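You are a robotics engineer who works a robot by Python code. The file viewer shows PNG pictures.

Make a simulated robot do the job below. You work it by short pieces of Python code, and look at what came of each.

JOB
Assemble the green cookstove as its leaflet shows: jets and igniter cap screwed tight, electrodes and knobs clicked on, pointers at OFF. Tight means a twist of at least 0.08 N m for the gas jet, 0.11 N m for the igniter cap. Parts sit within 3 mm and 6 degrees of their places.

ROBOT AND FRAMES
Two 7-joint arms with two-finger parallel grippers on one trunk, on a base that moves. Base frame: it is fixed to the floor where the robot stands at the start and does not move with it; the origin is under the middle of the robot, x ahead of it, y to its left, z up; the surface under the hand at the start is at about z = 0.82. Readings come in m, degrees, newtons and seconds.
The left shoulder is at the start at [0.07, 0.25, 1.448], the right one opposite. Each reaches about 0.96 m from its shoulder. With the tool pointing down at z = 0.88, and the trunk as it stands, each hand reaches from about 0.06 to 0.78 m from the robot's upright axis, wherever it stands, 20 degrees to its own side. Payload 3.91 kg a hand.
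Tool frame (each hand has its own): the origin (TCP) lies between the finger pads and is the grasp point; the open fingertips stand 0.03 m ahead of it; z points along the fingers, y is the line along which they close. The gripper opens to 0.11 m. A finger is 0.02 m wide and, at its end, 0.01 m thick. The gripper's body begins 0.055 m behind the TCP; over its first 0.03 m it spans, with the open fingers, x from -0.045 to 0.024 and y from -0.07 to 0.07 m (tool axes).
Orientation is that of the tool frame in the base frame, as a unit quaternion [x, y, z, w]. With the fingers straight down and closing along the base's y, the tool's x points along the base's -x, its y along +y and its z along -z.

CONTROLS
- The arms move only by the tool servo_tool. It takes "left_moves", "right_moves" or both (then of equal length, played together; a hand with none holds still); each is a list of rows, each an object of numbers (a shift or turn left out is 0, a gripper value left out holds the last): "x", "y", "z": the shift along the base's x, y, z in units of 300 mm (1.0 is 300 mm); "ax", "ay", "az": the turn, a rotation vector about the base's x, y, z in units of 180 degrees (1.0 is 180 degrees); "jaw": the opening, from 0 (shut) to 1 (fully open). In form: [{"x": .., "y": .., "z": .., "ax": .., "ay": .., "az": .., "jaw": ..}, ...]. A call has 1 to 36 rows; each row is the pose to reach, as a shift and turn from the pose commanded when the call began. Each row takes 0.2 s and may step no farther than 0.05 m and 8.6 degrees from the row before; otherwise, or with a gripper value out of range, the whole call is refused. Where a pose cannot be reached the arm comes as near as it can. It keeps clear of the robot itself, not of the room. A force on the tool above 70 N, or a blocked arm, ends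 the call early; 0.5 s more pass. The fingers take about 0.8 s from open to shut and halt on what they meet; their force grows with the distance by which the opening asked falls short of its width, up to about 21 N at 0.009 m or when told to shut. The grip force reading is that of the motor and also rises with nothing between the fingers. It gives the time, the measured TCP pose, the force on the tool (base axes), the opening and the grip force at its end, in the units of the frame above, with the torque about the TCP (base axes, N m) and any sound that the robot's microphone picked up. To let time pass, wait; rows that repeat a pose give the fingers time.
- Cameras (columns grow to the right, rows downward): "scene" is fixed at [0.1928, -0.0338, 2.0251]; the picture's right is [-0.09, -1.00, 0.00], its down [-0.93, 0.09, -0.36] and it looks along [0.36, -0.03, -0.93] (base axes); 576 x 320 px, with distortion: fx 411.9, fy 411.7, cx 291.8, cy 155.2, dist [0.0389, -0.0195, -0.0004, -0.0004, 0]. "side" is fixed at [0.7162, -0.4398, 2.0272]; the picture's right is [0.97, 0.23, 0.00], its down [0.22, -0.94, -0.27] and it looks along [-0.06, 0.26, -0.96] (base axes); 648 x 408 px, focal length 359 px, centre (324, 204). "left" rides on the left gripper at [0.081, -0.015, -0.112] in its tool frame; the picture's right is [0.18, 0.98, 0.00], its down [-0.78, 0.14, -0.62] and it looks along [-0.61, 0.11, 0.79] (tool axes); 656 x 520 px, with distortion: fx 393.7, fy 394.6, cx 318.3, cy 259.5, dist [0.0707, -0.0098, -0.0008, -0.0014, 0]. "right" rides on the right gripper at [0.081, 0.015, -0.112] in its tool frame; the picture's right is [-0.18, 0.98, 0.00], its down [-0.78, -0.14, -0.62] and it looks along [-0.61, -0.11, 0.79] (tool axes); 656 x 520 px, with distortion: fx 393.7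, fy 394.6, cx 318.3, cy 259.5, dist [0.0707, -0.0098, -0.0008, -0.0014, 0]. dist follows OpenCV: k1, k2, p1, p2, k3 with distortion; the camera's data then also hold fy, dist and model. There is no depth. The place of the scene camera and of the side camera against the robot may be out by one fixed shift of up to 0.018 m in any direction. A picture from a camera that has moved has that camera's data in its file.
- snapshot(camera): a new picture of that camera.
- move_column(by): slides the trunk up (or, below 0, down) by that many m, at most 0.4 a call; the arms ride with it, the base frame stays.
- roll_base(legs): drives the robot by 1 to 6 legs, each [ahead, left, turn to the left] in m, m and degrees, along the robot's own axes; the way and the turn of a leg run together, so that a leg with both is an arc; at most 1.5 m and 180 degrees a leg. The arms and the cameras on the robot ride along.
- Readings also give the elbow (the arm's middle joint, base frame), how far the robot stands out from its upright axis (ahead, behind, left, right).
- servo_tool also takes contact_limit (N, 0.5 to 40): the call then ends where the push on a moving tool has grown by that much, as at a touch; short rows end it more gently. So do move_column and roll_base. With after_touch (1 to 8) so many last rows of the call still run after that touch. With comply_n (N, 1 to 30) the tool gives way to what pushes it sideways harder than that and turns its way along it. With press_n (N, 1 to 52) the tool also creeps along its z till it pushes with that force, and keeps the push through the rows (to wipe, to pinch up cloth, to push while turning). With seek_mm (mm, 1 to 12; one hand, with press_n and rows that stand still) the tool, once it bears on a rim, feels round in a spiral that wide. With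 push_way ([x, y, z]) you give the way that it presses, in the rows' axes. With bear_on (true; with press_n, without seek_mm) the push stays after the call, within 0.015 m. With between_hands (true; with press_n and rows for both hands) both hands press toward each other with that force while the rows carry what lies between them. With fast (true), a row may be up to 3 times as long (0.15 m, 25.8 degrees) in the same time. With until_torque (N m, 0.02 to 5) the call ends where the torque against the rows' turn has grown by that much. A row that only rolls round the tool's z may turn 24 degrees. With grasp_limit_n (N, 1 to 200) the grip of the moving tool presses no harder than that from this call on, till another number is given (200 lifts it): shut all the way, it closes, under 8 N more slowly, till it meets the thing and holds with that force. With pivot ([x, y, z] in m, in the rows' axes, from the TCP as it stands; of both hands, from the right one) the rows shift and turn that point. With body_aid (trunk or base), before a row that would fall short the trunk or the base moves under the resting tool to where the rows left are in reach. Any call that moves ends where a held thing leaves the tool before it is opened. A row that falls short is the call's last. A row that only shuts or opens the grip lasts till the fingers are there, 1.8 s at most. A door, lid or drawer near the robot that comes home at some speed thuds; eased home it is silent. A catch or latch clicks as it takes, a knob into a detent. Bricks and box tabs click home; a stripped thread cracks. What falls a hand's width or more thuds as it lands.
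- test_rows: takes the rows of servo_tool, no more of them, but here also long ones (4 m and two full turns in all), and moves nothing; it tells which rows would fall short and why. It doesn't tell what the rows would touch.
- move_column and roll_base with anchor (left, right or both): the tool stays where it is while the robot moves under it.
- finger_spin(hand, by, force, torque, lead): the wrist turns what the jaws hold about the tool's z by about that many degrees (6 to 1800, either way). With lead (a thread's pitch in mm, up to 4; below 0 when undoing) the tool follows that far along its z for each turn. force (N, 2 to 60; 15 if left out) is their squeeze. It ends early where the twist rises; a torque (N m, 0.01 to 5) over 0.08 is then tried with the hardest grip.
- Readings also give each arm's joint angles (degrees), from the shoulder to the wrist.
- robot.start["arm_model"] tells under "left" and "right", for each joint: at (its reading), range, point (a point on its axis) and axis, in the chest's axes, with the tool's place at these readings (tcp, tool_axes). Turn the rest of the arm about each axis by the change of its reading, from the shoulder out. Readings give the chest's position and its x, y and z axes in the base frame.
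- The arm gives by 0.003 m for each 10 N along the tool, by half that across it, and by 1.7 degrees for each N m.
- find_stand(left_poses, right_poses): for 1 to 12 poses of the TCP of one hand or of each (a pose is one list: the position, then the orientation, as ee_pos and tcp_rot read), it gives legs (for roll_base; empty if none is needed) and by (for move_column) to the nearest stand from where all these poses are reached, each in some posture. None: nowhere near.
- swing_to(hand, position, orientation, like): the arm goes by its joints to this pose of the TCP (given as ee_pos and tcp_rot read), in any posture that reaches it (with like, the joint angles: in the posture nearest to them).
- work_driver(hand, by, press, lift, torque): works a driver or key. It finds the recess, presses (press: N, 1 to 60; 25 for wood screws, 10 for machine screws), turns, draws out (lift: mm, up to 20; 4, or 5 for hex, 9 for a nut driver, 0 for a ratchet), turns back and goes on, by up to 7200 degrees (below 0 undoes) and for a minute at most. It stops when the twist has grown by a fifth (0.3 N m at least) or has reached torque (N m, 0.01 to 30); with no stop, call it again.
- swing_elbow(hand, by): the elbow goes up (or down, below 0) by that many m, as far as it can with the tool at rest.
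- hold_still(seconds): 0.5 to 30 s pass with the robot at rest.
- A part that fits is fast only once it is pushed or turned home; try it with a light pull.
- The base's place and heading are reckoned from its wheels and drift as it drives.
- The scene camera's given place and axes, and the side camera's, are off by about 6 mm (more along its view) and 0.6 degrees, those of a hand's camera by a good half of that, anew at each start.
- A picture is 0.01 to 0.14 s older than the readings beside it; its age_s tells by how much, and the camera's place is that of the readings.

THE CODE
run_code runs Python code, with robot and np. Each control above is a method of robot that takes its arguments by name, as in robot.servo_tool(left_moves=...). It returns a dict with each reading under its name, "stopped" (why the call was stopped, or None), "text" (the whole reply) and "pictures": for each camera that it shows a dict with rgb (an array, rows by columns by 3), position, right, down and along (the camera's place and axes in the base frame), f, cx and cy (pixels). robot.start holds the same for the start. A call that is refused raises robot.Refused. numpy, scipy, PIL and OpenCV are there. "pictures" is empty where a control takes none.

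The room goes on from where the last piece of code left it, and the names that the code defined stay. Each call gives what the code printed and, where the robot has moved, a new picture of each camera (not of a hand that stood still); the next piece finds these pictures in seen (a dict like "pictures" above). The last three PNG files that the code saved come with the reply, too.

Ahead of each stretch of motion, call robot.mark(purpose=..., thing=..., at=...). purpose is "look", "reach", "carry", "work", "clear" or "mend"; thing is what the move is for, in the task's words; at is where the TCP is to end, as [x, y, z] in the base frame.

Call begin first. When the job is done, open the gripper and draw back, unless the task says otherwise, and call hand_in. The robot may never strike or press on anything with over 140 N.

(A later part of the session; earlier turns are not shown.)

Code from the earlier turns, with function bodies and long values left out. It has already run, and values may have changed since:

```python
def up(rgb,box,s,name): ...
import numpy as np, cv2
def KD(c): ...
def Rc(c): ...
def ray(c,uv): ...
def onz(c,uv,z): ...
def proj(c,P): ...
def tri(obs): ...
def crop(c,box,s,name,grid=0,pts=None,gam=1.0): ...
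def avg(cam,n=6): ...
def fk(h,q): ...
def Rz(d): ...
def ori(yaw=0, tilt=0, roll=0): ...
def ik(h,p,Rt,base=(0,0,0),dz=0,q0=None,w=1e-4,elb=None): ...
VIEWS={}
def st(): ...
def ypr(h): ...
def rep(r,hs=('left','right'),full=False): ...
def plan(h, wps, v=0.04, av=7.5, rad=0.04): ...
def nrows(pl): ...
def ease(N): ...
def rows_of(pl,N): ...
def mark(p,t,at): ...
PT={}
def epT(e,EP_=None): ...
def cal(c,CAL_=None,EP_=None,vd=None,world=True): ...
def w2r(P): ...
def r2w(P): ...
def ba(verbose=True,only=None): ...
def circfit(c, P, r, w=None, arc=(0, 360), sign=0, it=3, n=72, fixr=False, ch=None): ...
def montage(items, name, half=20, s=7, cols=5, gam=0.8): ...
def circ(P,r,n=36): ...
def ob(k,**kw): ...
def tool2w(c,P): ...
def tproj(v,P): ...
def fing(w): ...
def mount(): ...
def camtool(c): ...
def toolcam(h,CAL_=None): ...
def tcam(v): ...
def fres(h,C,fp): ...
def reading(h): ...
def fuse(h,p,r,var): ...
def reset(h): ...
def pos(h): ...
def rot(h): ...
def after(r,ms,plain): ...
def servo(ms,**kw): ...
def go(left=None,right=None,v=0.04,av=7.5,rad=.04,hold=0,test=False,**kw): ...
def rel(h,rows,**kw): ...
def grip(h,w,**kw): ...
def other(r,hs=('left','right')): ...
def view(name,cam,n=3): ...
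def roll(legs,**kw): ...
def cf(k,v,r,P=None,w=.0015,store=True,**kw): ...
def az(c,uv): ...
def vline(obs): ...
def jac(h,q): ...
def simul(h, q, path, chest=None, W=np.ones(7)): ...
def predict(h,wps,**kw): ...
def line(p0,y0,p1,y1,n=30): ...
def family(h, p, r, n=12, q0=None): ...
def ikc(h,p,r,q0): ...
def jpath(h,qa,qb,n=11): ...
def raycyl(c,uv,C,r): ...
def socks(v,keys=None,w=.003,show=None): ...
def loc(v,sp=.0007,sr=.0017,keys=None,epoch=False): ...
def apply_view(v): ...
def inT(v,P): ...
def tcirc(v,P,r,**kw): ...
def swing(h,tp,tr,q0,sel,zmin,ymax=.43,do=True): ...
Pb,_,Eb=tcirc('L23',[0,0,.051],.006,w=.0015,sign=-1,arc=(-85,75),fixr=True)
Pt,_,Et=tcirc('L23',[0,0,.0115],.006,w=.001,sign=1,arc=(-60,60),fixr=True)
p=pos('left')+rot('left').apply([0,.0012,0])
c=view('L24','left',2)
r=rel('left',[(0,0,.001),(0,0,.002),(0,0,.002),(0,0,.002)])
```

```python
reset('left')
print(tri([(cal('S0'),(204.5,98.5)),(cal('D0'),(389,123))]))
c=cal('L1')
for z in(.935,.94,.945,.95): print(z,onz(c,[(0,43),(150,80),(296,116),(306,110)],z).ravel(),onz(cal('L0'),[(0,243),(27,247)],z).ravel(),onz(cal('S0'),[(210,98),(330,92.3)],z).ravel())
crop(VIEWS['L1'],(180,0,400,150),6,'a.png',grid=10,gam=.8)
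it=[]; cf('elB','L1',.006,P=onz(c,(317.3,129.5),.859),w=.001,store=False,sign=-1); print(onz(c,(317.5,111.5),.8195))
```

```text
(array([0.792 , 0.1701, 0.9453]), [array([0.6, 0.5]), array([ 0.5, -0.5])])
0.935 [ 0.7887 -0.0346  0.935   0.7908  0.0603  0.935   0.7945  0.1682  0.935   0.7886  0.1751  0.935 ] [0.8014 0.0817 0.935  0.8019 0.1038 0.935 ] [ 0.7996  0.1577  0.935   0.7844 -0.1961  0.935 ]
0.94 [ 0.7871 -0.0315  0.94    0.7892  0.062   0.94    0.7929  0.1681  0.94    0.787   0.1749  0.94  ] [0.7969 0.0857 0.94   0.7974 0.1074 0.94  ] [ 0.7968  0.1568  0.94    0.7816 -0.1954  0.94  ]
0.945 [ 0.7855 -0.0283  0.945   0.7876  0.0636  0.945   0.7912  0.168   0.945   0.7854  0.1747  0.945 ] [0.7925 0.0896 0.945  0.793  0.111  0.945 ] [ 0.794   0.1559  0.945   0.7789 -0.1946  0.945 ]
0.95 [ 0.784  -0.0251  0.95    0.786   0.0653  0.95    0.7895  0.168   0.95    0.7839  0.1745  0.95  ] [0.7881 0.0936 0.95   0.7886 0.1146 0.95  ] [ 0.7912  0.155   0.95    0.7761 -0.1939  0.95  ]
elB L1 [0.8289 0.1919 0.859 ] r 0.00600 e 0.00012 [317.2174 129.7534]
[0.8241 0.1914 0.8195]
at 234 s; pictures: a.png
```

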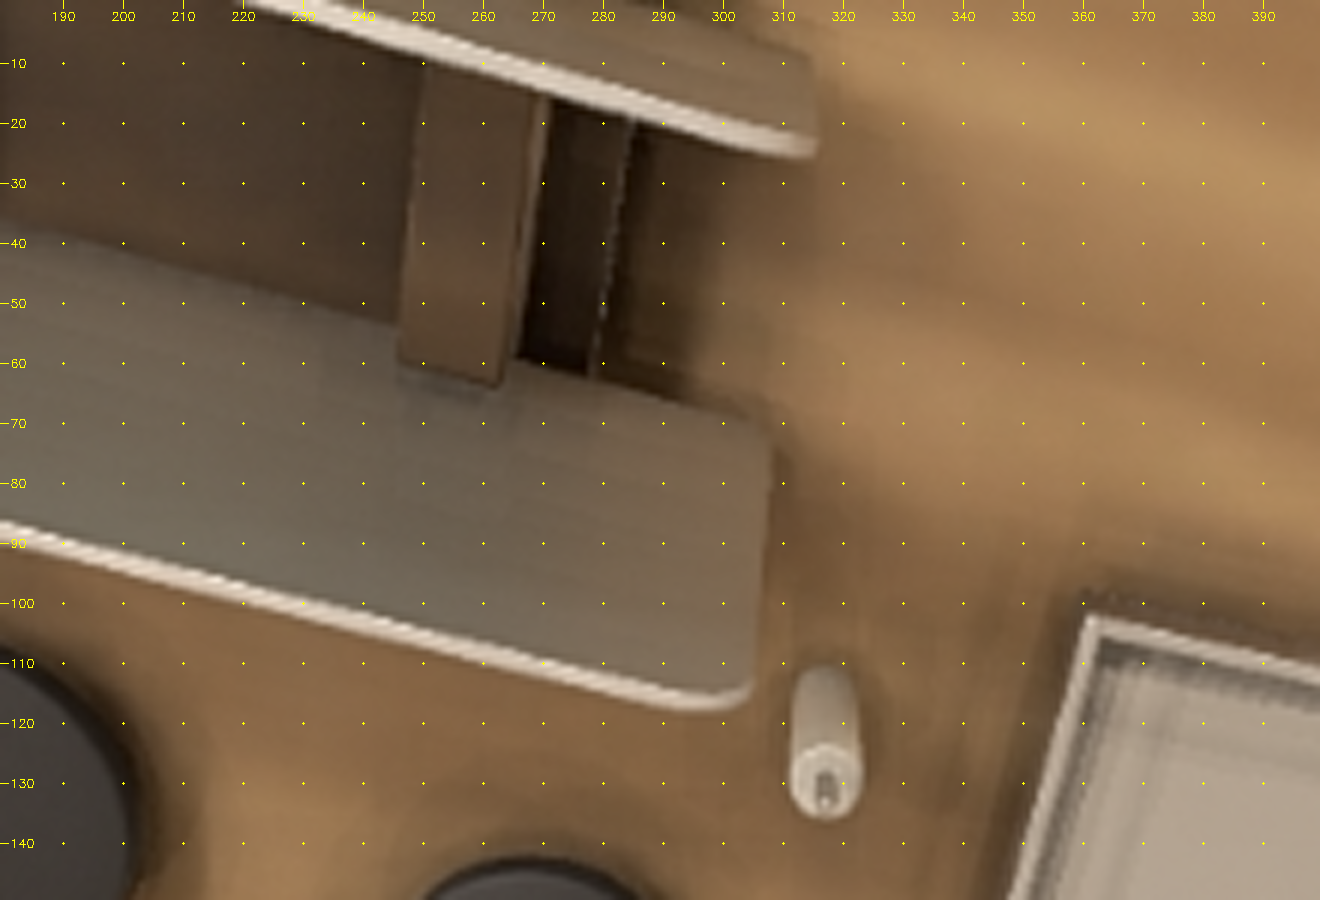

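```python
mark('clear','electrode',[.5725,.0293,1.0])
grip('left',.03)
EB=np.array([.8295,.192])
wp=[([.5725,.0293,1.03],),([EB[0],EB[1],1.03],ori(15)),([EB[0],EB[1],.925],)]
o=predict('left',wp,rad=.05)
mark('reach','electrode',[EB[0],EB[1],.872])
go(left=wp,rad=.05)
c=view('L25','left',3)
it=[]; P_,_=cf('elB','L25',.006,P=[EB[0],EB[1],.859],w=.002,store=False,sign=-1)
cf('elB','L25',.006,P=[EB[0],EB[1],.8195],w=.002,store=False,sign=-1,arc=(120,270),fixr=True)
montage(it,'a.png',half=45,s=7)
```

```text
t 235.2 stopped: None {"left joints allow a turn about the tool's z of": [240.0, -100.0]}
  left p [0.5718, 0.0327, 0.9323] ypr [-2.5 -0.3  0. ] F [0.6, 0.0, 0.0] T [-0.01, -0.01, 0.03] w 0.0298 gf 0.0 elb [0.247 0.206 1.067] q [  -1   19  -24  112   17 -101   27]
    {'left_mean force': [-0.29, -0.93, -0.37]}
    est [0.5718 0.0327 0.9323]
pred q [ 33.  19. -17.  59.  25. -89.  19.] elbow [0.46  0.208 1.142] max y 0.230 min z 1.067 err 0.0000
t 238.9 stopped: None {"left joints allow a turn about the tool's z of": [210.0, -190.0]}
  left p [0.8303, 0.1904, 0.9257] ypr [15.1  0.4  0.1] F [-0.2, 0.6, -0.9] T [0.01, 0.02, -0.03] w 0.0298 gf 0.1 elb [0.463 0.239 1.161] q [ 36  25 -28  60  35 -87  25]
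    est [0.8302 0.1906 0.9256]
   view L25 cam-derived [0.8307 0.1918 0.924 ] est [0.8304 0.1912 0.9248]
elB L25 [0.8289 0.1917 0.859 ] r 0.00592 e 0.00007 [319.7533 156.7637]
elB L25 [0.8283 0.1911 0.8195] r 0.00600 e 0.00030 [318.2406 125.5688]
at 239 s; pictures: scene, left, side, a.png
```

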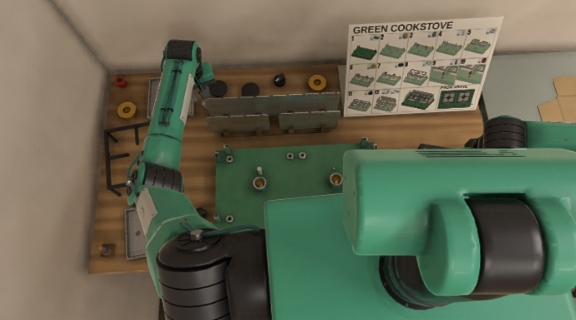

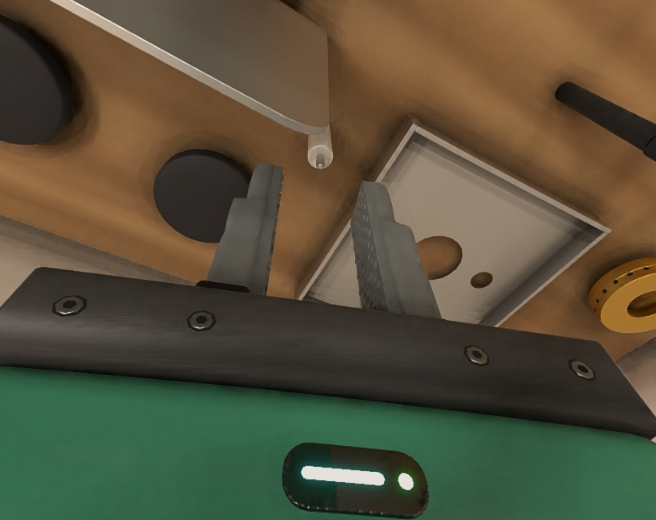

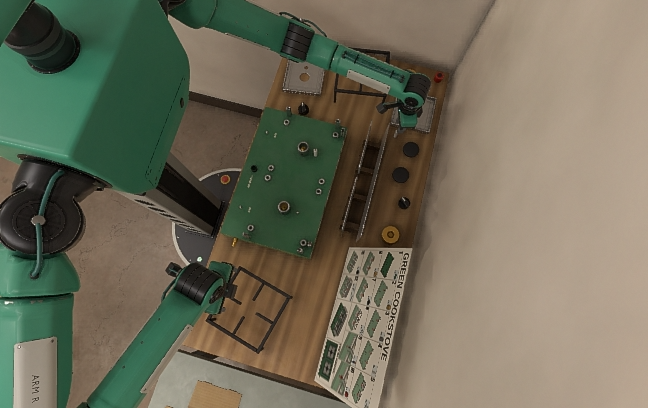

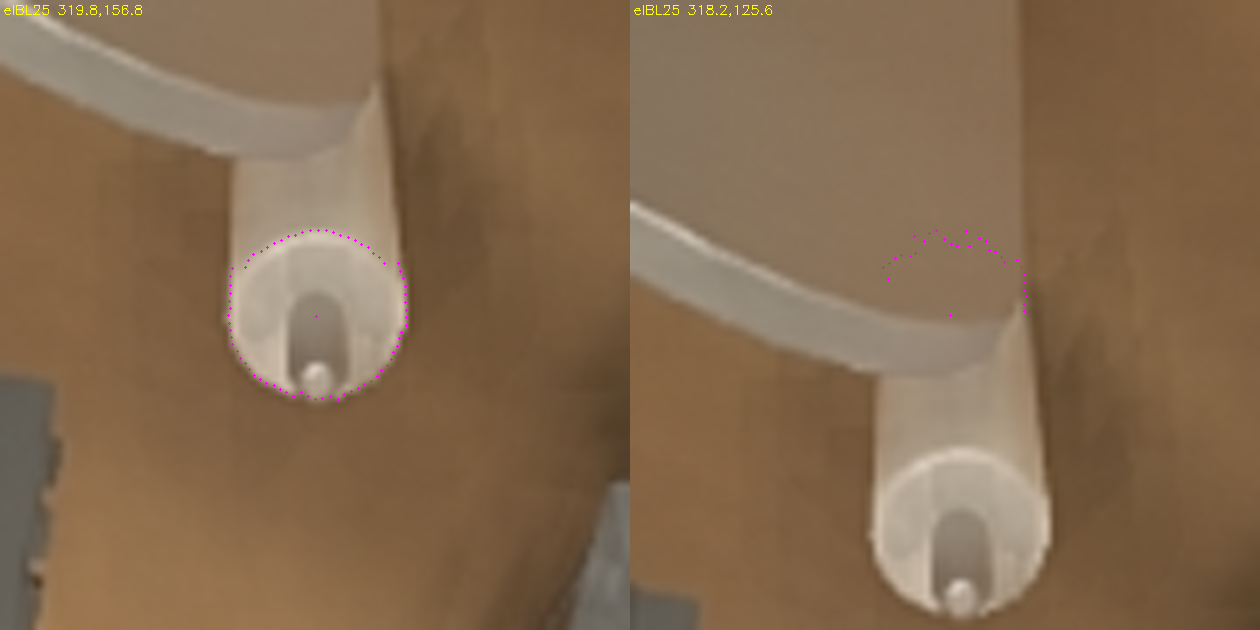

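```python
r=go(left=[([.8289,.1917,.872],ori(15))],v=.02)
assert r['stopped'] is None and np.linalg.norm(r['left_force'])<3
c=view('L26','left',2); P0,_,E=tcirc('L26',[0,0,.013],.006,w=.002,sign=-1)
grip('left',0)
PR=PT['pinR']; mark('carry','electrode',[PR[0],PR[1],.932])
wp=[([.8289,.1917,1.045],),([.60,-.13,1.045],ori(-2.3)),([PR[0],PR[1],1.005],),([PR[0],PR[1],.962],)]
o=predict('left',wp,rad=.035); assert o[:,8].max()<.43
go(left=wp,rad=.035)
c=view('L27','left',3)
print(socks('L27'))
Pb,_,Eb=tcirc('L27',[0,0,.0525],.006,w=.002,sign=-1,arc=(-85,75),fixr=True)
crop(c,(240,60,400,250),6,'a.png',grid=10,gam=.8,pts=np.r_[[proj(cal('L27'),PR)],Eb])
```

```text
t 240.2 stopped: None {"left joints allow a turn about the tool's z of": [200.0, -180.0]}
  left p [0.8281, 0.1899, 0.8732] ypr [15.1  0.   0. ] F [-0.9, 0.0, -0.2] T [0.0, 0.02, 0.01] w 0.0298 gf 0.1 elb [0.467 0.22  1.151] q [ 35  22 -29  52  34 -79  22]
    est [0.8286 0.191  0.8725]
   view L26 cam-derived [0.8284 0.1893 0.8726] est [0.8285 0.1905 0.8725]
in tool [0.001  0.0014 0.013 ] r 0.00670 e 0.00034
t 241.1 stopped: None {"left joints allow a turn about the tool's z of": [200.0, -180.0]}
  left p [0.8282, 0.1899, 0.873] ypr [15.1  0.   0. ] F [0.3, -0.1, -0.9] T [0.03, 0.03, 0.04] w 0.0108 gf 21.1 elb [0.467 0.22  1.151] q [ 35  22 -29  52  34 -79  22]
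    {'left_mean force': [-0.04, 0.2, 0.17]}
    est [0.8284 0.1903 0.8726]
pred q [  19.    9.  -56.  103.   21. -105.   58.] elbow [0.376 0.127 1.074] max y 0.264 min z 1.074 err 0.0000
t 245.3 stopped: None {"left joints allow a turn about the tool's z of": [280.0, -140.0]}
  left p [0.5644, -0.1838, 0.9624] ypr [-2.3 -0.3  0.1] F [-0.2, -0.1, -0.2] T [-0.02, 0.01, 0.01] w 0.0108 gf 21.1 elb [0.455 0.172 1.126] q [ 33  15 -74 103  36 -97  73]
    est [ 0.5644 -0.1837  0.9624]
   view L27 cam-derived [ 0.5638 -0.1848  0.9629] est [ 0.5641 -0.1842  0.9626]
['sBR', 'sBM1', 'sBM2']
in tool [-0.0003 -0.0001  0.0525] r 0.00600 e 0.00004
at 245 s; pictures: scene, left, side, a.png
```

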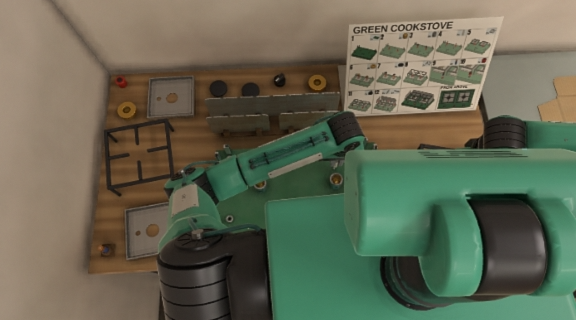

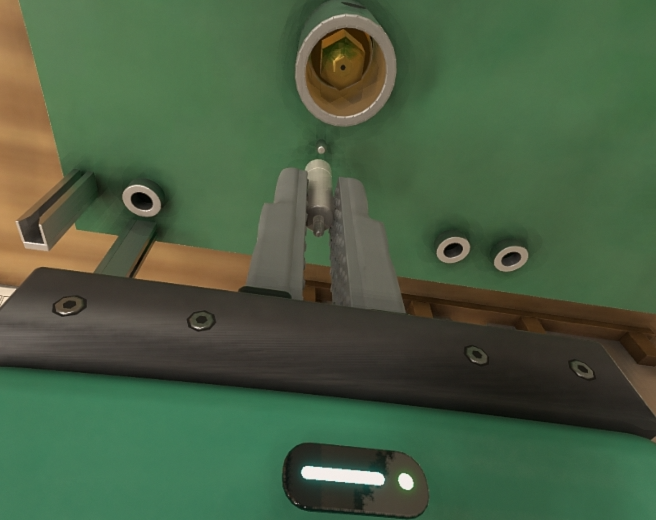

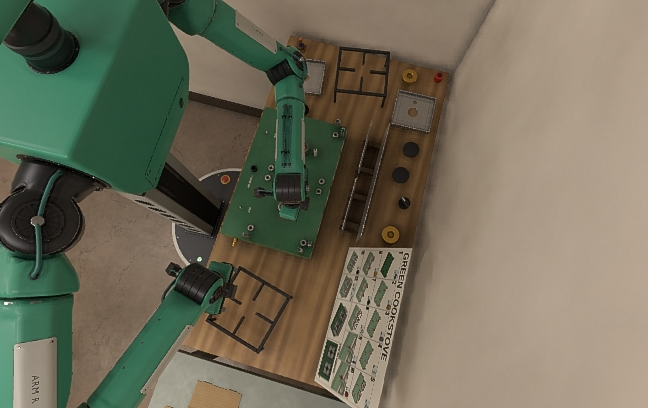

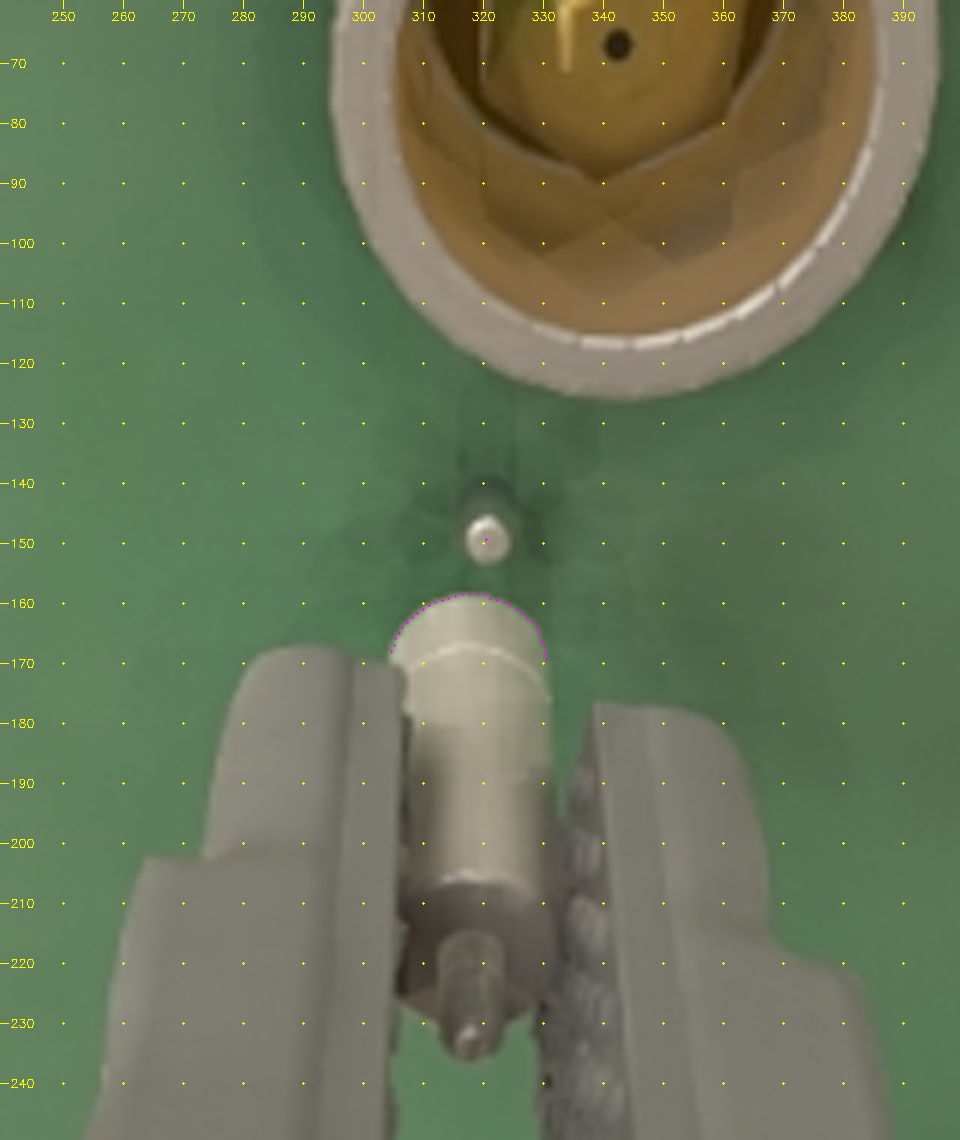

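```python
ob('pinR',L27=(320.8,149.4)); loc('L27')
pin=onz(tcam('L27'),(320.8,149.4),inT('L27',PT['pinR'])[2]); print(pin,Pb)
it=[];cf('tubeR','L27',.018,P=[.5224,-.1806,.919],sign=-1,store=False,w=.002)
p=pos('left')+rot('left').apply(pin)-ori(-2.3).apply(Pb); print(p)
go(left=[([p[0],p[1],.9425],ori(-2.3))],v=.012)
mark('work','electrode',[p[0],p[1],.932])
r=rel('left',[(0,0,-.002*i) for i in range(1,9)],contact_limit=15)
if r.get('heard'): rel('left',[(0,0,.0012),(0,0,.0025),(0,0,.0025),(0,0,.0025)])
c=view('L28','left',2); crop(c,(270,130,370,250),8,'a.png',grid=10)
```

```text
loc L27 ['sBR', 'sBM1', 'sBM2', 'pinR'] res 0.4 d [0.1 0.1 0.1] [ 0.   -0.01  0.08]
[0.0003 0.0015 0.076 ] [-0.0003 -0.0001  0.0525]
tubeR L27 [ 0.522  -0.1803  0.919 ] r 0.01825 e 0.00004 [345.1569  74.8764]
[ 0.564  -0.1823  0.9392]
t 246.0 stopped: None {"left joints allow a turn about the tool's z of": [280.0, -140.0]}
  left p [0.564, -0.1807, 0.9422] ypr [-2.3 -0.  -0.1] F [0.9, -0.4, -0.6] T [0.01, 0.0, -0.03] w 0.0108 gf 21.2 elb [0.447 0.174 1.122] q [ 32  16 -74 101  35 -94  72]
    est [ 0.564  -0.1819  0.9424]
t 248.4 stopped: stopped in row 8 (left hand): the force on the tool changed by as much as was asked; the commanded pose now lies on the row's line, as far along as the tool got {"left joints allow a turn about the tool's z of": [280.0, -140.0], 'heard': 'snap'}
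  left p [0.5641, -0.1815, 0.9323] ypr [-2.3  0.2 -0.1] F [0.1, -0.6, -0.9] T [-0.02, 0.04, 0.03] w 0.0108 gf 20.7 elb [0.444 0.172 1.118] q [ 32  16 -74 100  35 -93  71]
    est [ 0.5641 -0.1815  0.9323]
t 249.3 stopped: None {"left joints allow a turn about the tool's z of": [280.0, -140.0]}
  left p [0.5641, -0.1814, 0.9323] ypr [-2.3  0.2 -0.2] F [-0.1, -4.9, -6.3] T [-0.08, -0.05, 0.02] w 0.0108 gf 21.3 elb [0.444 0.173 1.116] q [ 32  16 -74 100  35 -93  71]
    {'left_mean force': [-0.12, -4.16, -6.09]}
    est [ 0.5641 -0.1814  0.9335]
   view L28 cam-derived [ 0.5629 -0.1811  0.9324] est [ 0.5637 -0.1813  0.9332]
at 249 s; pictures: scene, left, side, a.png
```

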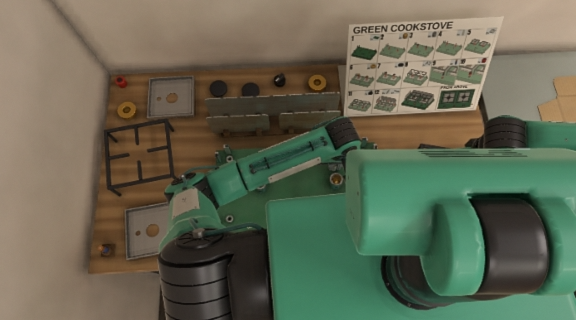

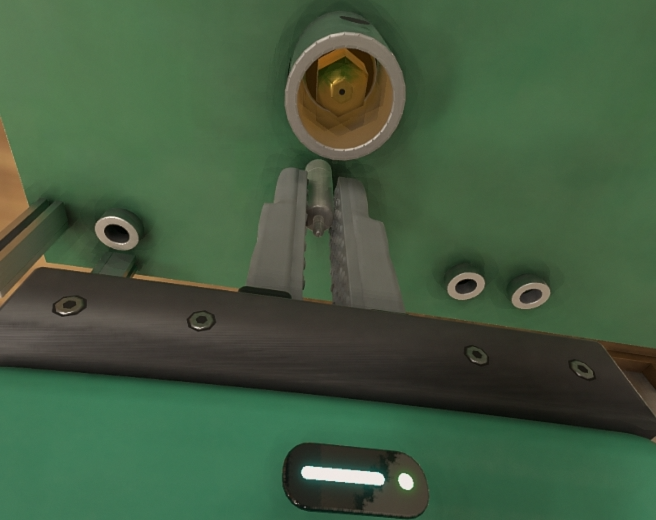

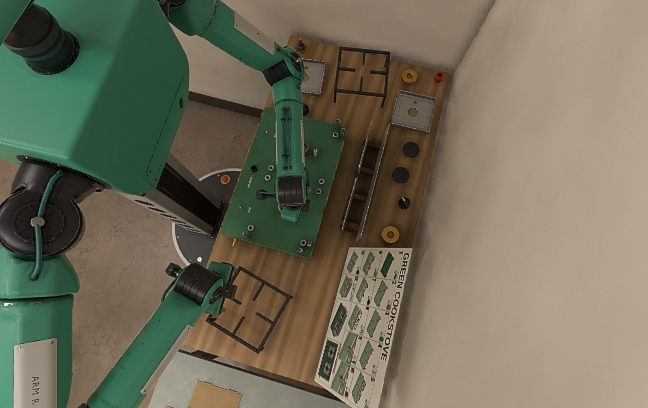

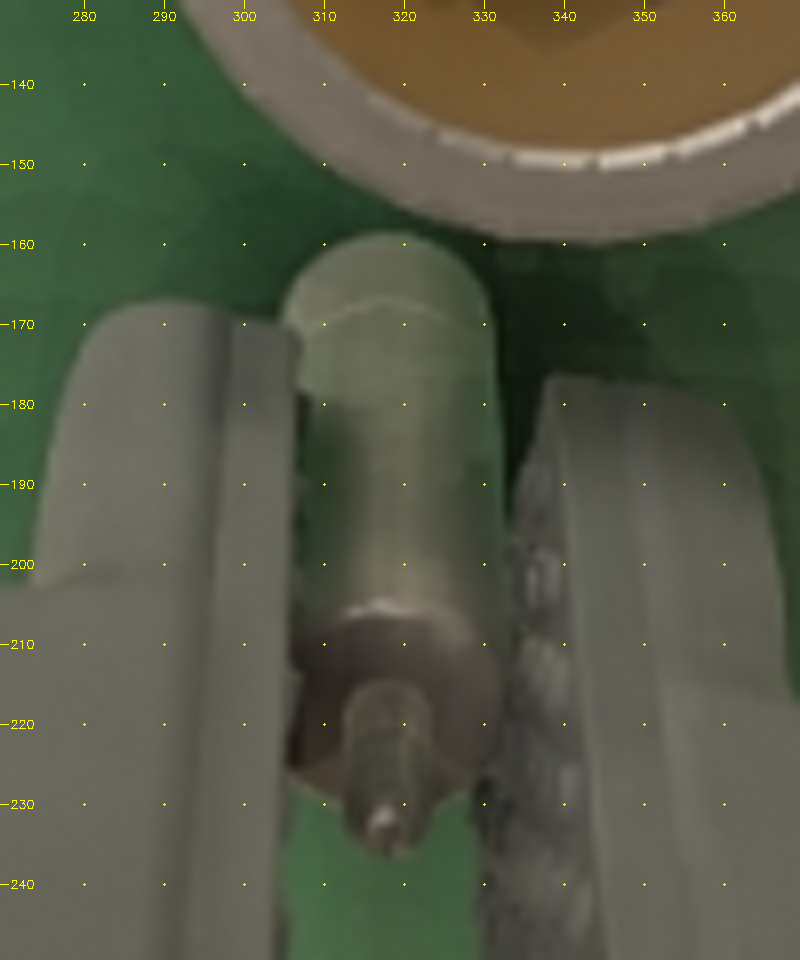

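```python
reset('left')
mark('clear','electrode',[.564,-.181,1.0])
grip('left',.024)
go(left=[([.560,-.175,1.01],)])
TA=np.array([.449,.3532]); ya=94.9
W=TA-.070*np.array([np.cos(np.radians(ya)),np.sin(np.radians(ya))]); print(W)
mark('reach','drip tray',[W[0],W[1],.8535])
swing('left',[W[0],W[1],.975],ori(ya-90),[-20,30,0,125,25,-90,0],lambda F:np.abs(F[:,8]-.30)+(F[:,9]>1.3)+(F[:,7]>.3),.965,do=False)
```

```text
t 250.8 stopped: None {"left joints allow a turn about the tool's z of": [280.0, -140.0]}
  left p [0.5643, -0.1812, 0.9325] ypr [-2.3  0.2 -0.2] F [1.4, -0.4, 0.3] T [0.01, 0.02, 0.0] w 0.0237 gf 0.1 elb [0.445 0.173 1.113] q [ 32  16 -74 100  35 -93  71]
    {'left_mean force': [-0.36, -0.48, -0.21]}
    est [ 0.5642 -0.1813  0.9324]
t 252.0 stopped: None {"left joints allow a turn about the tool's z of": [280.0, -120.0]}
  left p [0.5619, -0.1754, 1.012] ypr [-2.3  0.2 -0.1] F [0.1, 0.0, 0.3] T [0.0, 0.0, 0.0] w 0.0237 gf 0.1 elb [0.462 0.177 1.126] q [  34   16  -70  110   39 -104   74]
    est [ 0.5609 -0.1752  1.0109]
[0.455  0.2835]
goal [-30.61  33.49  16.27 121.59  36.91 -94.38  10.08   0.09   0.3    1.15]
[[ 0.558 -0.178  1.015    nan  0.462  0.173  1.13   0.557 -0.177  1.205]
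 [ 0.564 -0.133  1.005  9.718  0.387  0.199  1.096  0.577 -0.104  1.192]
 [ 0.563 -0.056  0.984 14.384  0.307  0.226  1.081  0.578 -0.012  1.168]
 [ 0.545  0.046  0.962 13.969  0.227  0.253  1.086  0.555  0.091  1.147]
 [ 0.507  0.164  0.955  8.885  0.151  0.279  1.111  0.51   0.193  1.143]
 [ 0.455  0.283  0.975    nan  0.085  0.305  1.153  0.455  0.283  1.165]]
Traceback (most recent call last):
  File "code64", line 9, in <module>
    swing('left',[W[0],W[1],.975],ori(ya-90),[-20,30,0,125,25,-90,0],lambda F:np.abs(F[:,8]-.30)+(F[:,9]>1.3)+(F[:,7]>.3),.965,do=False)
    ~~~~~^^^^^^^^^^^^^^^^^^^^^^^^^^^^^^^^^^^^^^^^^^^^^^^^^^^^^^^^^^^^^^^^^^^^^^^^^^^^^^^^^^^^^^^^^^^^^^^^^^^^^^^^^^^^^^^^^^^^^^^^^^^^^^^
AssertionError: path
at 252 s; pictures: scene, left, side
```

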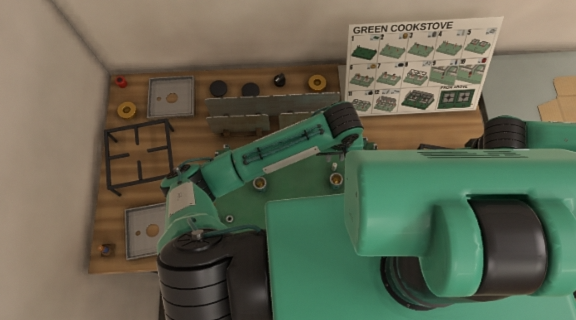

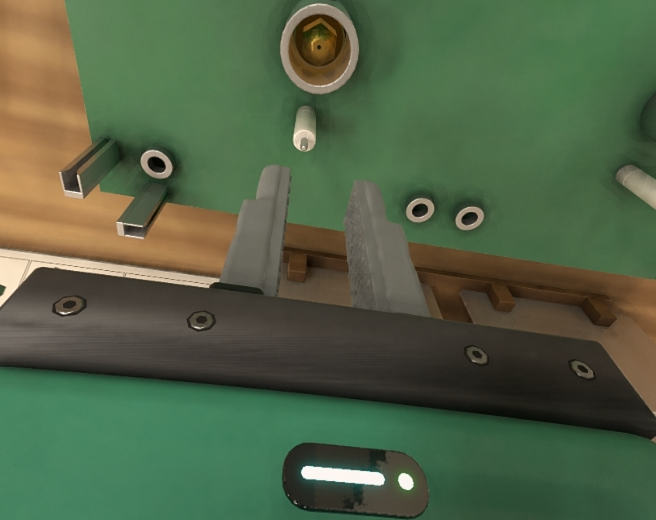

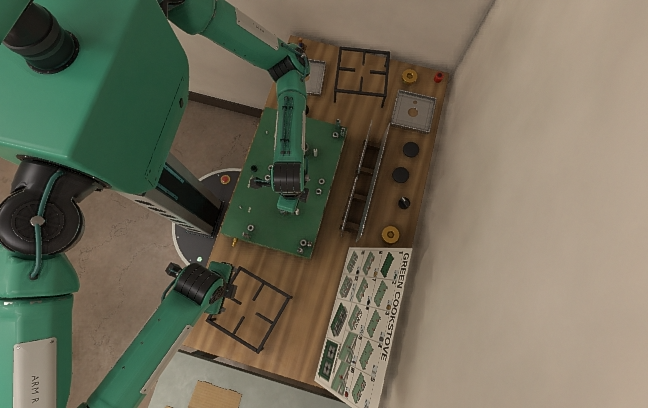

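```python
import warnings; warnings.filterwarnings('ignore')
view('L29','left',2)
swing('left',[W[0],W[1],1.03],ori(ya-90),[-20,30,0,125,25,-90,0],lambda F:np.abs(F[:,8]-.32)+(F[:,9]>1.3)+(F[:,7]>.3),.99)
c=view('L30','left',3)
def sq(C,yaw,a,z): return np.array([[C[0]+a*np.sqrt(2)*np.cos(np.radians(yaw+45+90*i)),C[1]+a*np.sqrt(2)*np.sin(np.radians(yaw+45+90*i)),z] for i in range(4)])
crop(c,(250,0,656,260),3.8,'a.png',grid=20,pts=np.r_[proj(cal('L30'),sq(TA,ya,.0715,.8346)),proj(cal('L30'),circ(np.r_[TA,.822],.0192))])
```

```text
view L29 cam-derived [ 0.5603 -0.1755  1.0136] est [ 0.5607 -0.1753  1.0118]
goal [ -30.88   36.75   20.41  127.76   42.23 -100.71   13.42    0.09    0.32    1.17]
[[ 0.558 -0.178  1.015    nan  0.462  0.173  1.13   0.557 -0.177  1.205]
 [ 0.562 -0.127  1.012  9.862  0.387  0.204  1.098  0.577 -0.098  1.199]
 [ 0.559 -0.044  0.999 14.526  0.306  0.235  1.085  0.576  0.001  1.183]
 [ 0.539  0.061  0.99  14.014  0.227  0.266  1.093  0.551  0.106  1.174]
 [ 0.501  0.175  0.997  8.843  0.153  0.296  1.121  0.506  0.204  1.184]
 [ 0.455  0.283  1.03     nan  0.091  0.324  1.166  0.455  0.283  1.22 ]]
Traceback (most recent call last):
  File "code65", line 4, in <module>
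    swing('left',[W[0],W[1],1.03],ori(ya-90),[-20,30,0,125,25,-90,0],lambda F:np.abs(F[:,8]-.32)+(F[:,9]>1.3)+(F[:,7]>.3),.99)
    ~~~~~^^^^^^^^^^^^^^^^^^^^^^^^^^^^^^^^^^^^^^^^^^^^^^^^^^^^^^^^^^^^^^^^^^^^^^^^^^^^^^^^^^^^^^^^^^^^^^^^^^^^^^^^^^^^^^^^^^^^^
AssertionError: path
at 252 s; pictures: none, as the robot has not moved
```

```python
swing('left',[W[0],W[1],1.03],ori(ya-90),[-20,30,0,125,25,-90,0],lambda F:np.abs(F[:,8]-.32)+(F[:,9]>1.3)+(F[:,7]>.3),.98)
c=view('L30','left',3)
def sq(C,yaw,a,z): return np.array([[C[0]+a*np.sqrt(2)*np.cos(np.radians(yaw+45+90*i)),C[1]+a*np.sqrt(2)*np.sin(np.radians(yaw+45+90*i)),z] for i in range(4)])
crop(c,(250,0,656,260),3.8,'a.png',grid=20,pts=np.r_[proj(cal('L30'),sq(TA,ya,.0715,.8346)),proj(cal('L30'),circ(np.r_[TA,.822],.0192))])
```

```text
goal [ -30.88   36.75   20.41  127.76   42.23 -100.71   13.42    0.09    0.32    1.17]
[[ 0.558 -0.178  1.015    nan  0.462  0.173  1.13   0.557 -0.177  1.205]
 [ 0.562 -0.127  1.012  9.862  0.387  0.204  1.098  0.577 -0.098  1.199]
 [ 0.559 -0.044  0.999 14.526  0.306  0.235  1.085  0.576  0.001  1.183]
 [ 0.539  0.061  0.99  14.014  0.227  0.266  1.093  0.551  0.106  1.174]
 [ 0.501  0.175  0.997  8.843  0.153  0.296  1.121  0.506  0.204  1.184]
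 [ 0.455  0.283  1.03     nan  0.091  0.324  1.166  0.455  0.283  1.22 ]]
t 255.8 stopped: None 
  left p [0.4544, 0.2836, 1.0297] ypr [ 5.  -0.1 -0.2] F [-0.6, 0.7, 1.0] T [0.0, 0.01, -0.01] w 0.0237 gf 0.1 elb [0.088 0.327 1.167] q [ -31   37   20  128   42 -100   14]
[0.34, 0.29, 0.575, 0.698]
   view L30 cam-derived [0.455  0.283  1.0313] est [0.4547 0.2833 1.0305]
at 256 s; pictures: scene, left, side, a.png
```

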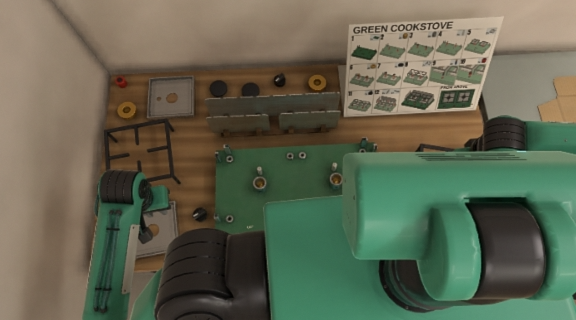

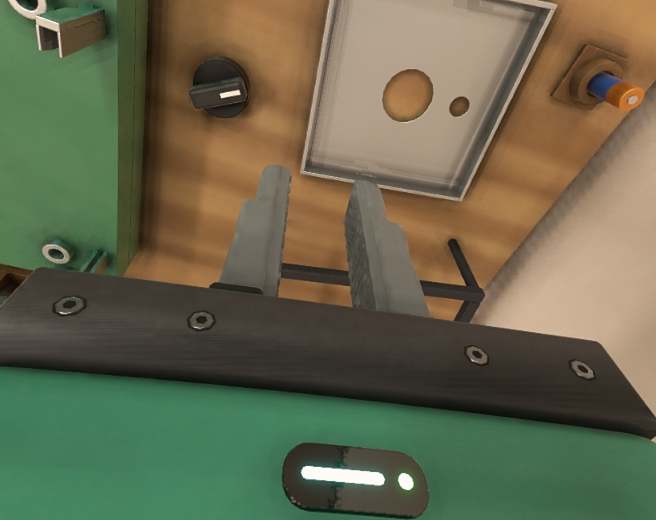

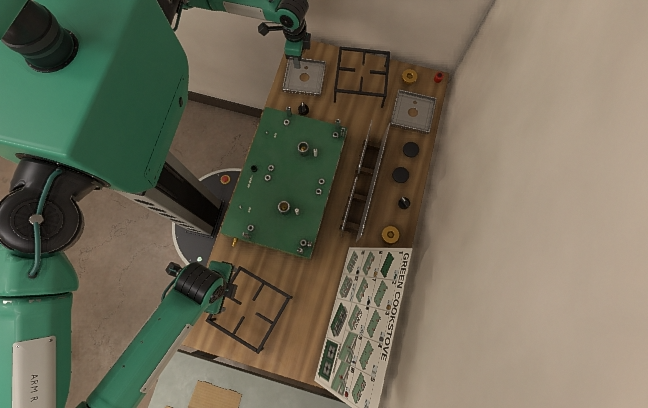

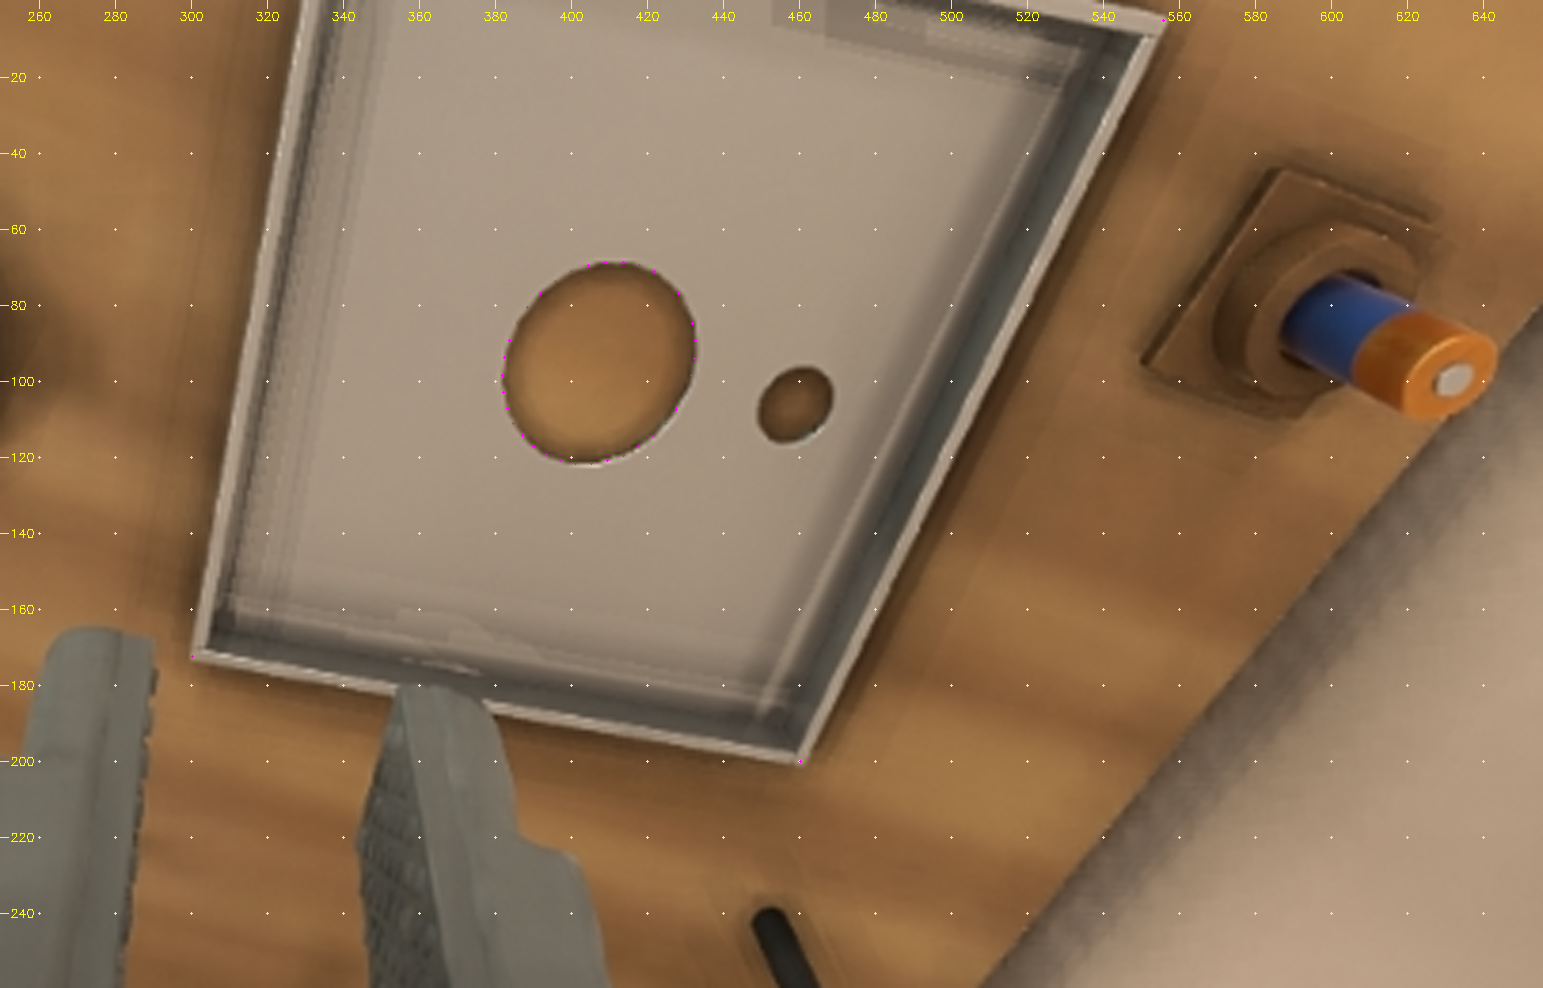

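```python
ob('battTop',L30=(632.3,99.5)); ob('knobAw',L30=(230,94.5))
o=predict('left',[([W[0],W[1],.854],ori(ya-90))]); assert o[:,8].max()<.4
go(left=[([W[0],W[1],.89],ori(ya-90)),([W[0],W[1],.854],)],v=.032)
grip('left',0)
c=view('L31','left',2)
H0,_,E0=tcirc('L31',[0,.070,.032],.0192,w=.003); S0_,_,E1=tcirc('L31',[0,.112,.032],.0076,w=.003)
mark('carry','drip tray',[.4607,.034,.914])
go(left=[([W[0],W[1],.90],)],v=.02,hold=2)
c=view('L32','left',2)
H1,_,E2=tcirc('L32',H0,.0192,w=.004); S1_,_,E3=tcirc('L32',S0_,.0076,w=.004)
crop(VIEWS['L31'],(280,100,656,340),3,'a.png',pts=np.r_[E0,E1]); crop(c,(280,100,656,340),3,'b.png',pts=np.r_[E0,E1])
```

```text
pred q [-28.  30.   7. 105.  31. -79.   7.] elbow [0.095 0.286 1.132] max y 0.329 min z 1.132 err 0.0000
t 257.8 stopped: None {"left joints allow a turn about the tool's z of": [220.0, -150.0]}
  left p [0.4548, 0.2831, 0.8533] ypr [4.8 0.1 0.2] F [-0.6, -0.7, -0.5] T [0.0, -0.01, -0.03] w 0.0237 gf 0.2 elb [0.094 0.288 1.135] q [-28  31   6 105  30 -79   7]
    est [0.4549 0.2832 0.8535]
t 258.4 stopped: None {"left joints allow a turn about the tool's z of": [220.0, -150.0]}
  left p [0.4547, 0.2838, 0.8535] ypr [4.7 0.2 0.2] F [0.8, 0.2, 1.6] T [-0.03, 0.05, 0.0] w 0.0025 gf 21.1 elb [0.094 0.29  1.136] q [-28  31   6 105  30 -79   7]
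    {'left_mean force': [0.19, -0.2, 0.47]}
    est [0.4548 0.2835 0.8535]
   view L31 cam-derived [0.4553 0.2828 0.8541] est [0.4549 0.2833 0.8537]
in tool [0.0004 0.0705 0.032 ] r 0.01918 e 0.00006
in tool [0.0006 0.1124 0.032 ] r 0.00757 e 0.00005
t 259.8 stopped: None {"left joints allow a turn about the tool's z of": [220.0, -150.0]}
  left p [0.455, 0.2842, 0.8998] ypr [4.7 0.2 0.2] F [-0.3, -0.5, -1.8] T [-0.13, 0.0, -0.01] w 0.0025 gf 21.0 elb [0.088 0.301 1.149] q [-29  33   9 112  33 -84   9]
    {'left_mean force': [-0.04, -0.02, -1.31]}
    est [0.455  0.2837 0.8999]
   view L32 cam-derived [0.4542 0.2835 0.8981] est [0.4548 0.2836 0.8995]
in tool [0.0011 0.0692 0.032 ] r 0.01816 e 0.00022
in tool [0.0007 0.1119 0.032 ] r 0.00751 e 0.00007
at 260 s; pictures: scene, left, side, a.png, b.png
```

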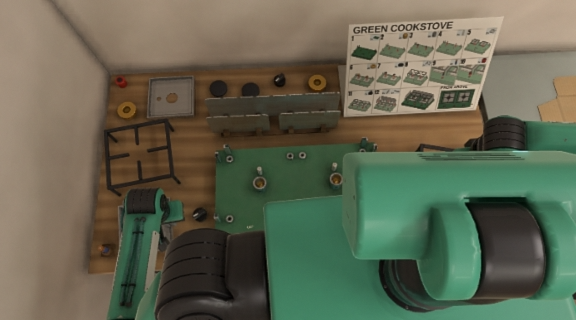

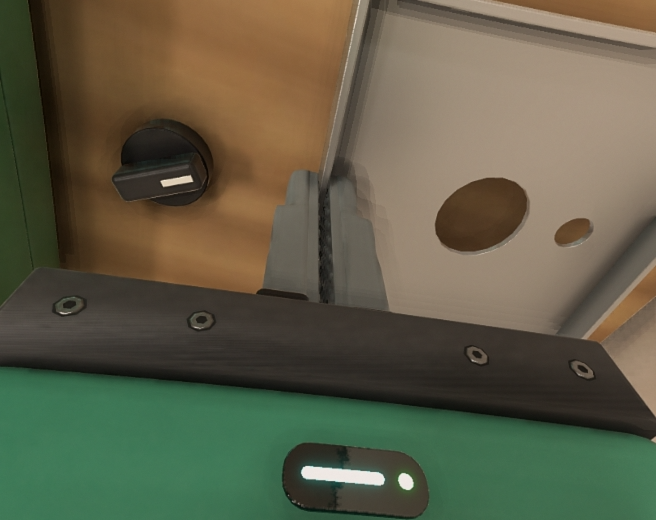

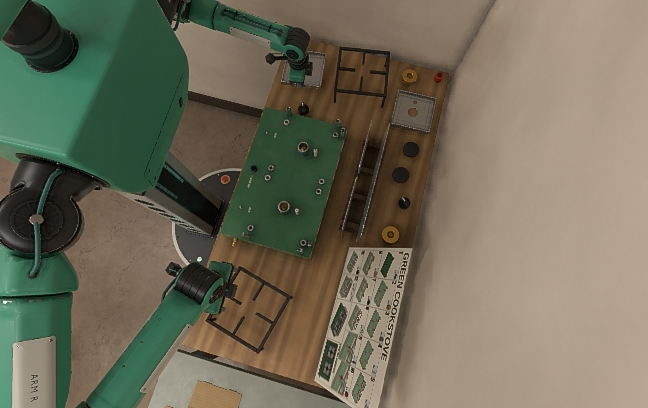

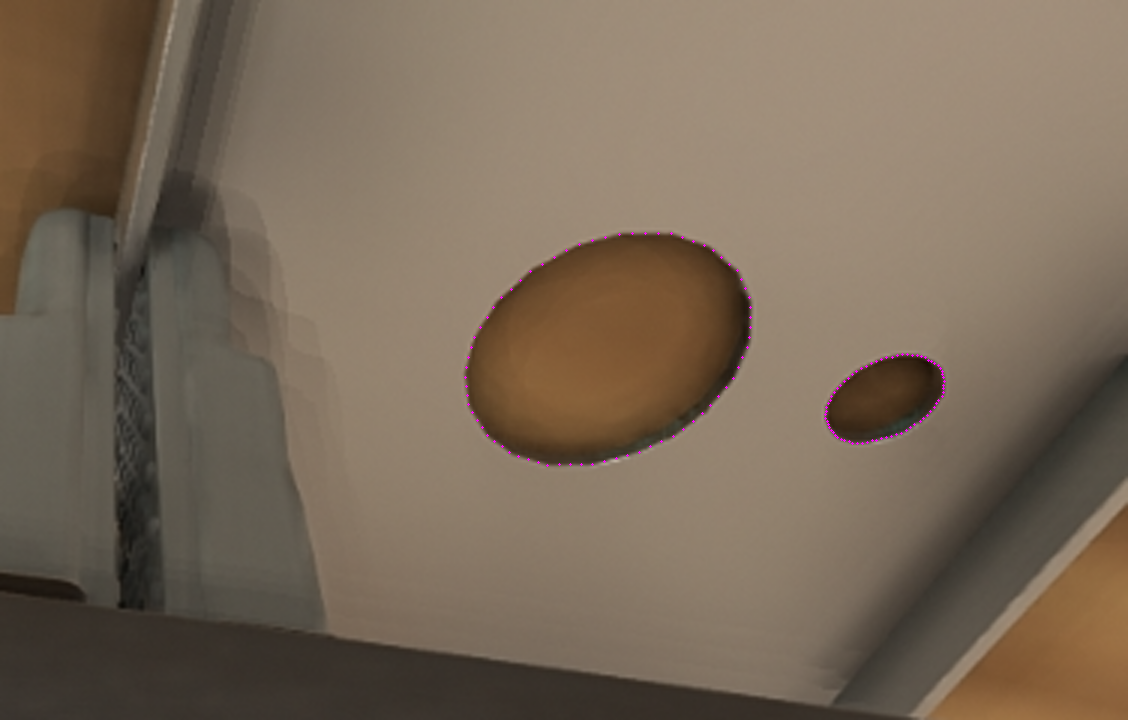

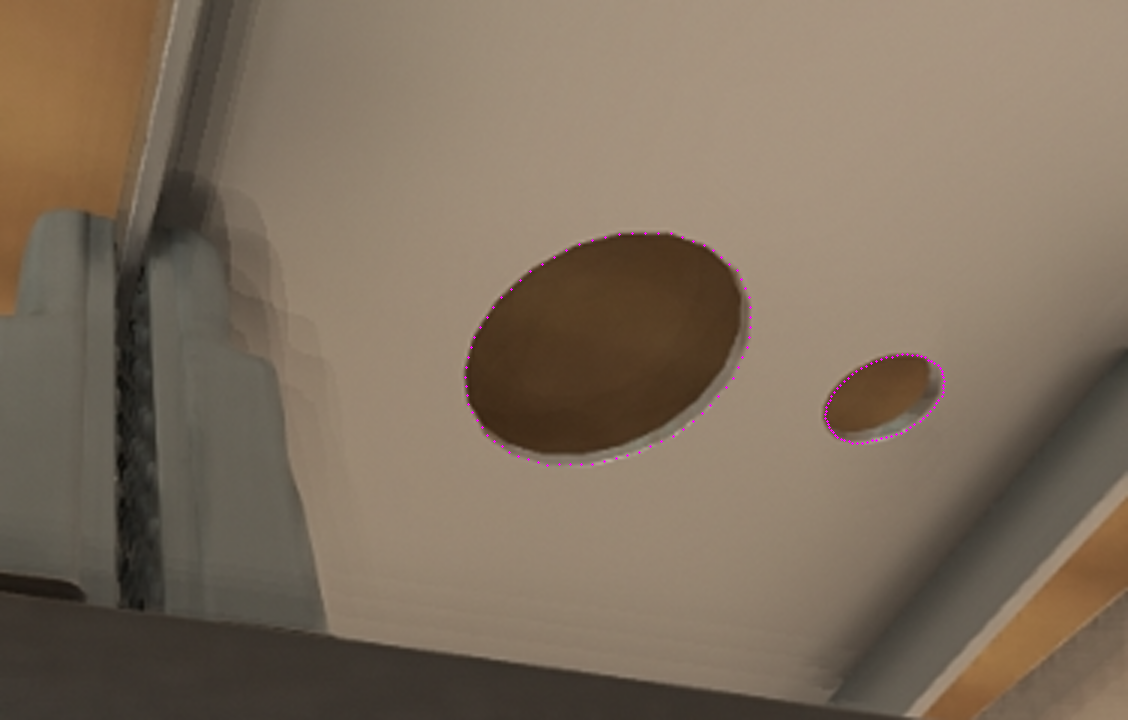

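```python
TL=np.array([.5311,.0315]); Rt=ori(-92.7)
p=TL-Rt.apply(H0)[:2]; print(p)
wp=[([W[0],W[1],1.0],ori(0)),([p[0],p[1],1.0],Rt),([p[0],p[1],.972],)]
o=predict('left',wp,rad=.04); assert o[:,8].max()<.42
r=go(left=wp,rad=.04,v=.035,av=6.5); print(r['stands out'])
c=view('L33','left',3); print(socks('L33'))
crop(c,(330,100,656,320),4.5,'a.png',grid=20,pts=np.r_[E0,E1,proj(cal('L33'),circ(np.r_[TL,.919],.018)),proj(cal('L33'),circ(np.r_[PT['pinL'][:2],.919],.006,12))])
```

```text
[0.4607 0.0344]
pred q [ -3.  39. -41. 129.  26. -98. -39.] elbow [0.233 0.325 1.129] max y 0.362 min z 1.129 err 0.0000
t 264.4 stopped: None {"left joints allow a turn about the tool's z of": [190.0, -160.0]}
  left p [0.4604, 0.0352, 0.9719] ypr [-92.5   0.    0. ] F [-0.2, -0.2, -1.7] T [0.0, 0.08, 0.0] w 0.0025 gf 21.4 elb [0.23  0.326 1.126] q [ -4  39 -41 130  26 -98 -40]
    est [0.4604 0.0351 0.9719]
[0.35, 0.29, 0.576, 0.699]
   view L33 cam-derived [0.4604 0.0363 0.9707] est [0.4604 0.0357 0.9713]
[]
at 264 s; pictures: scene, left, side, a.png
```

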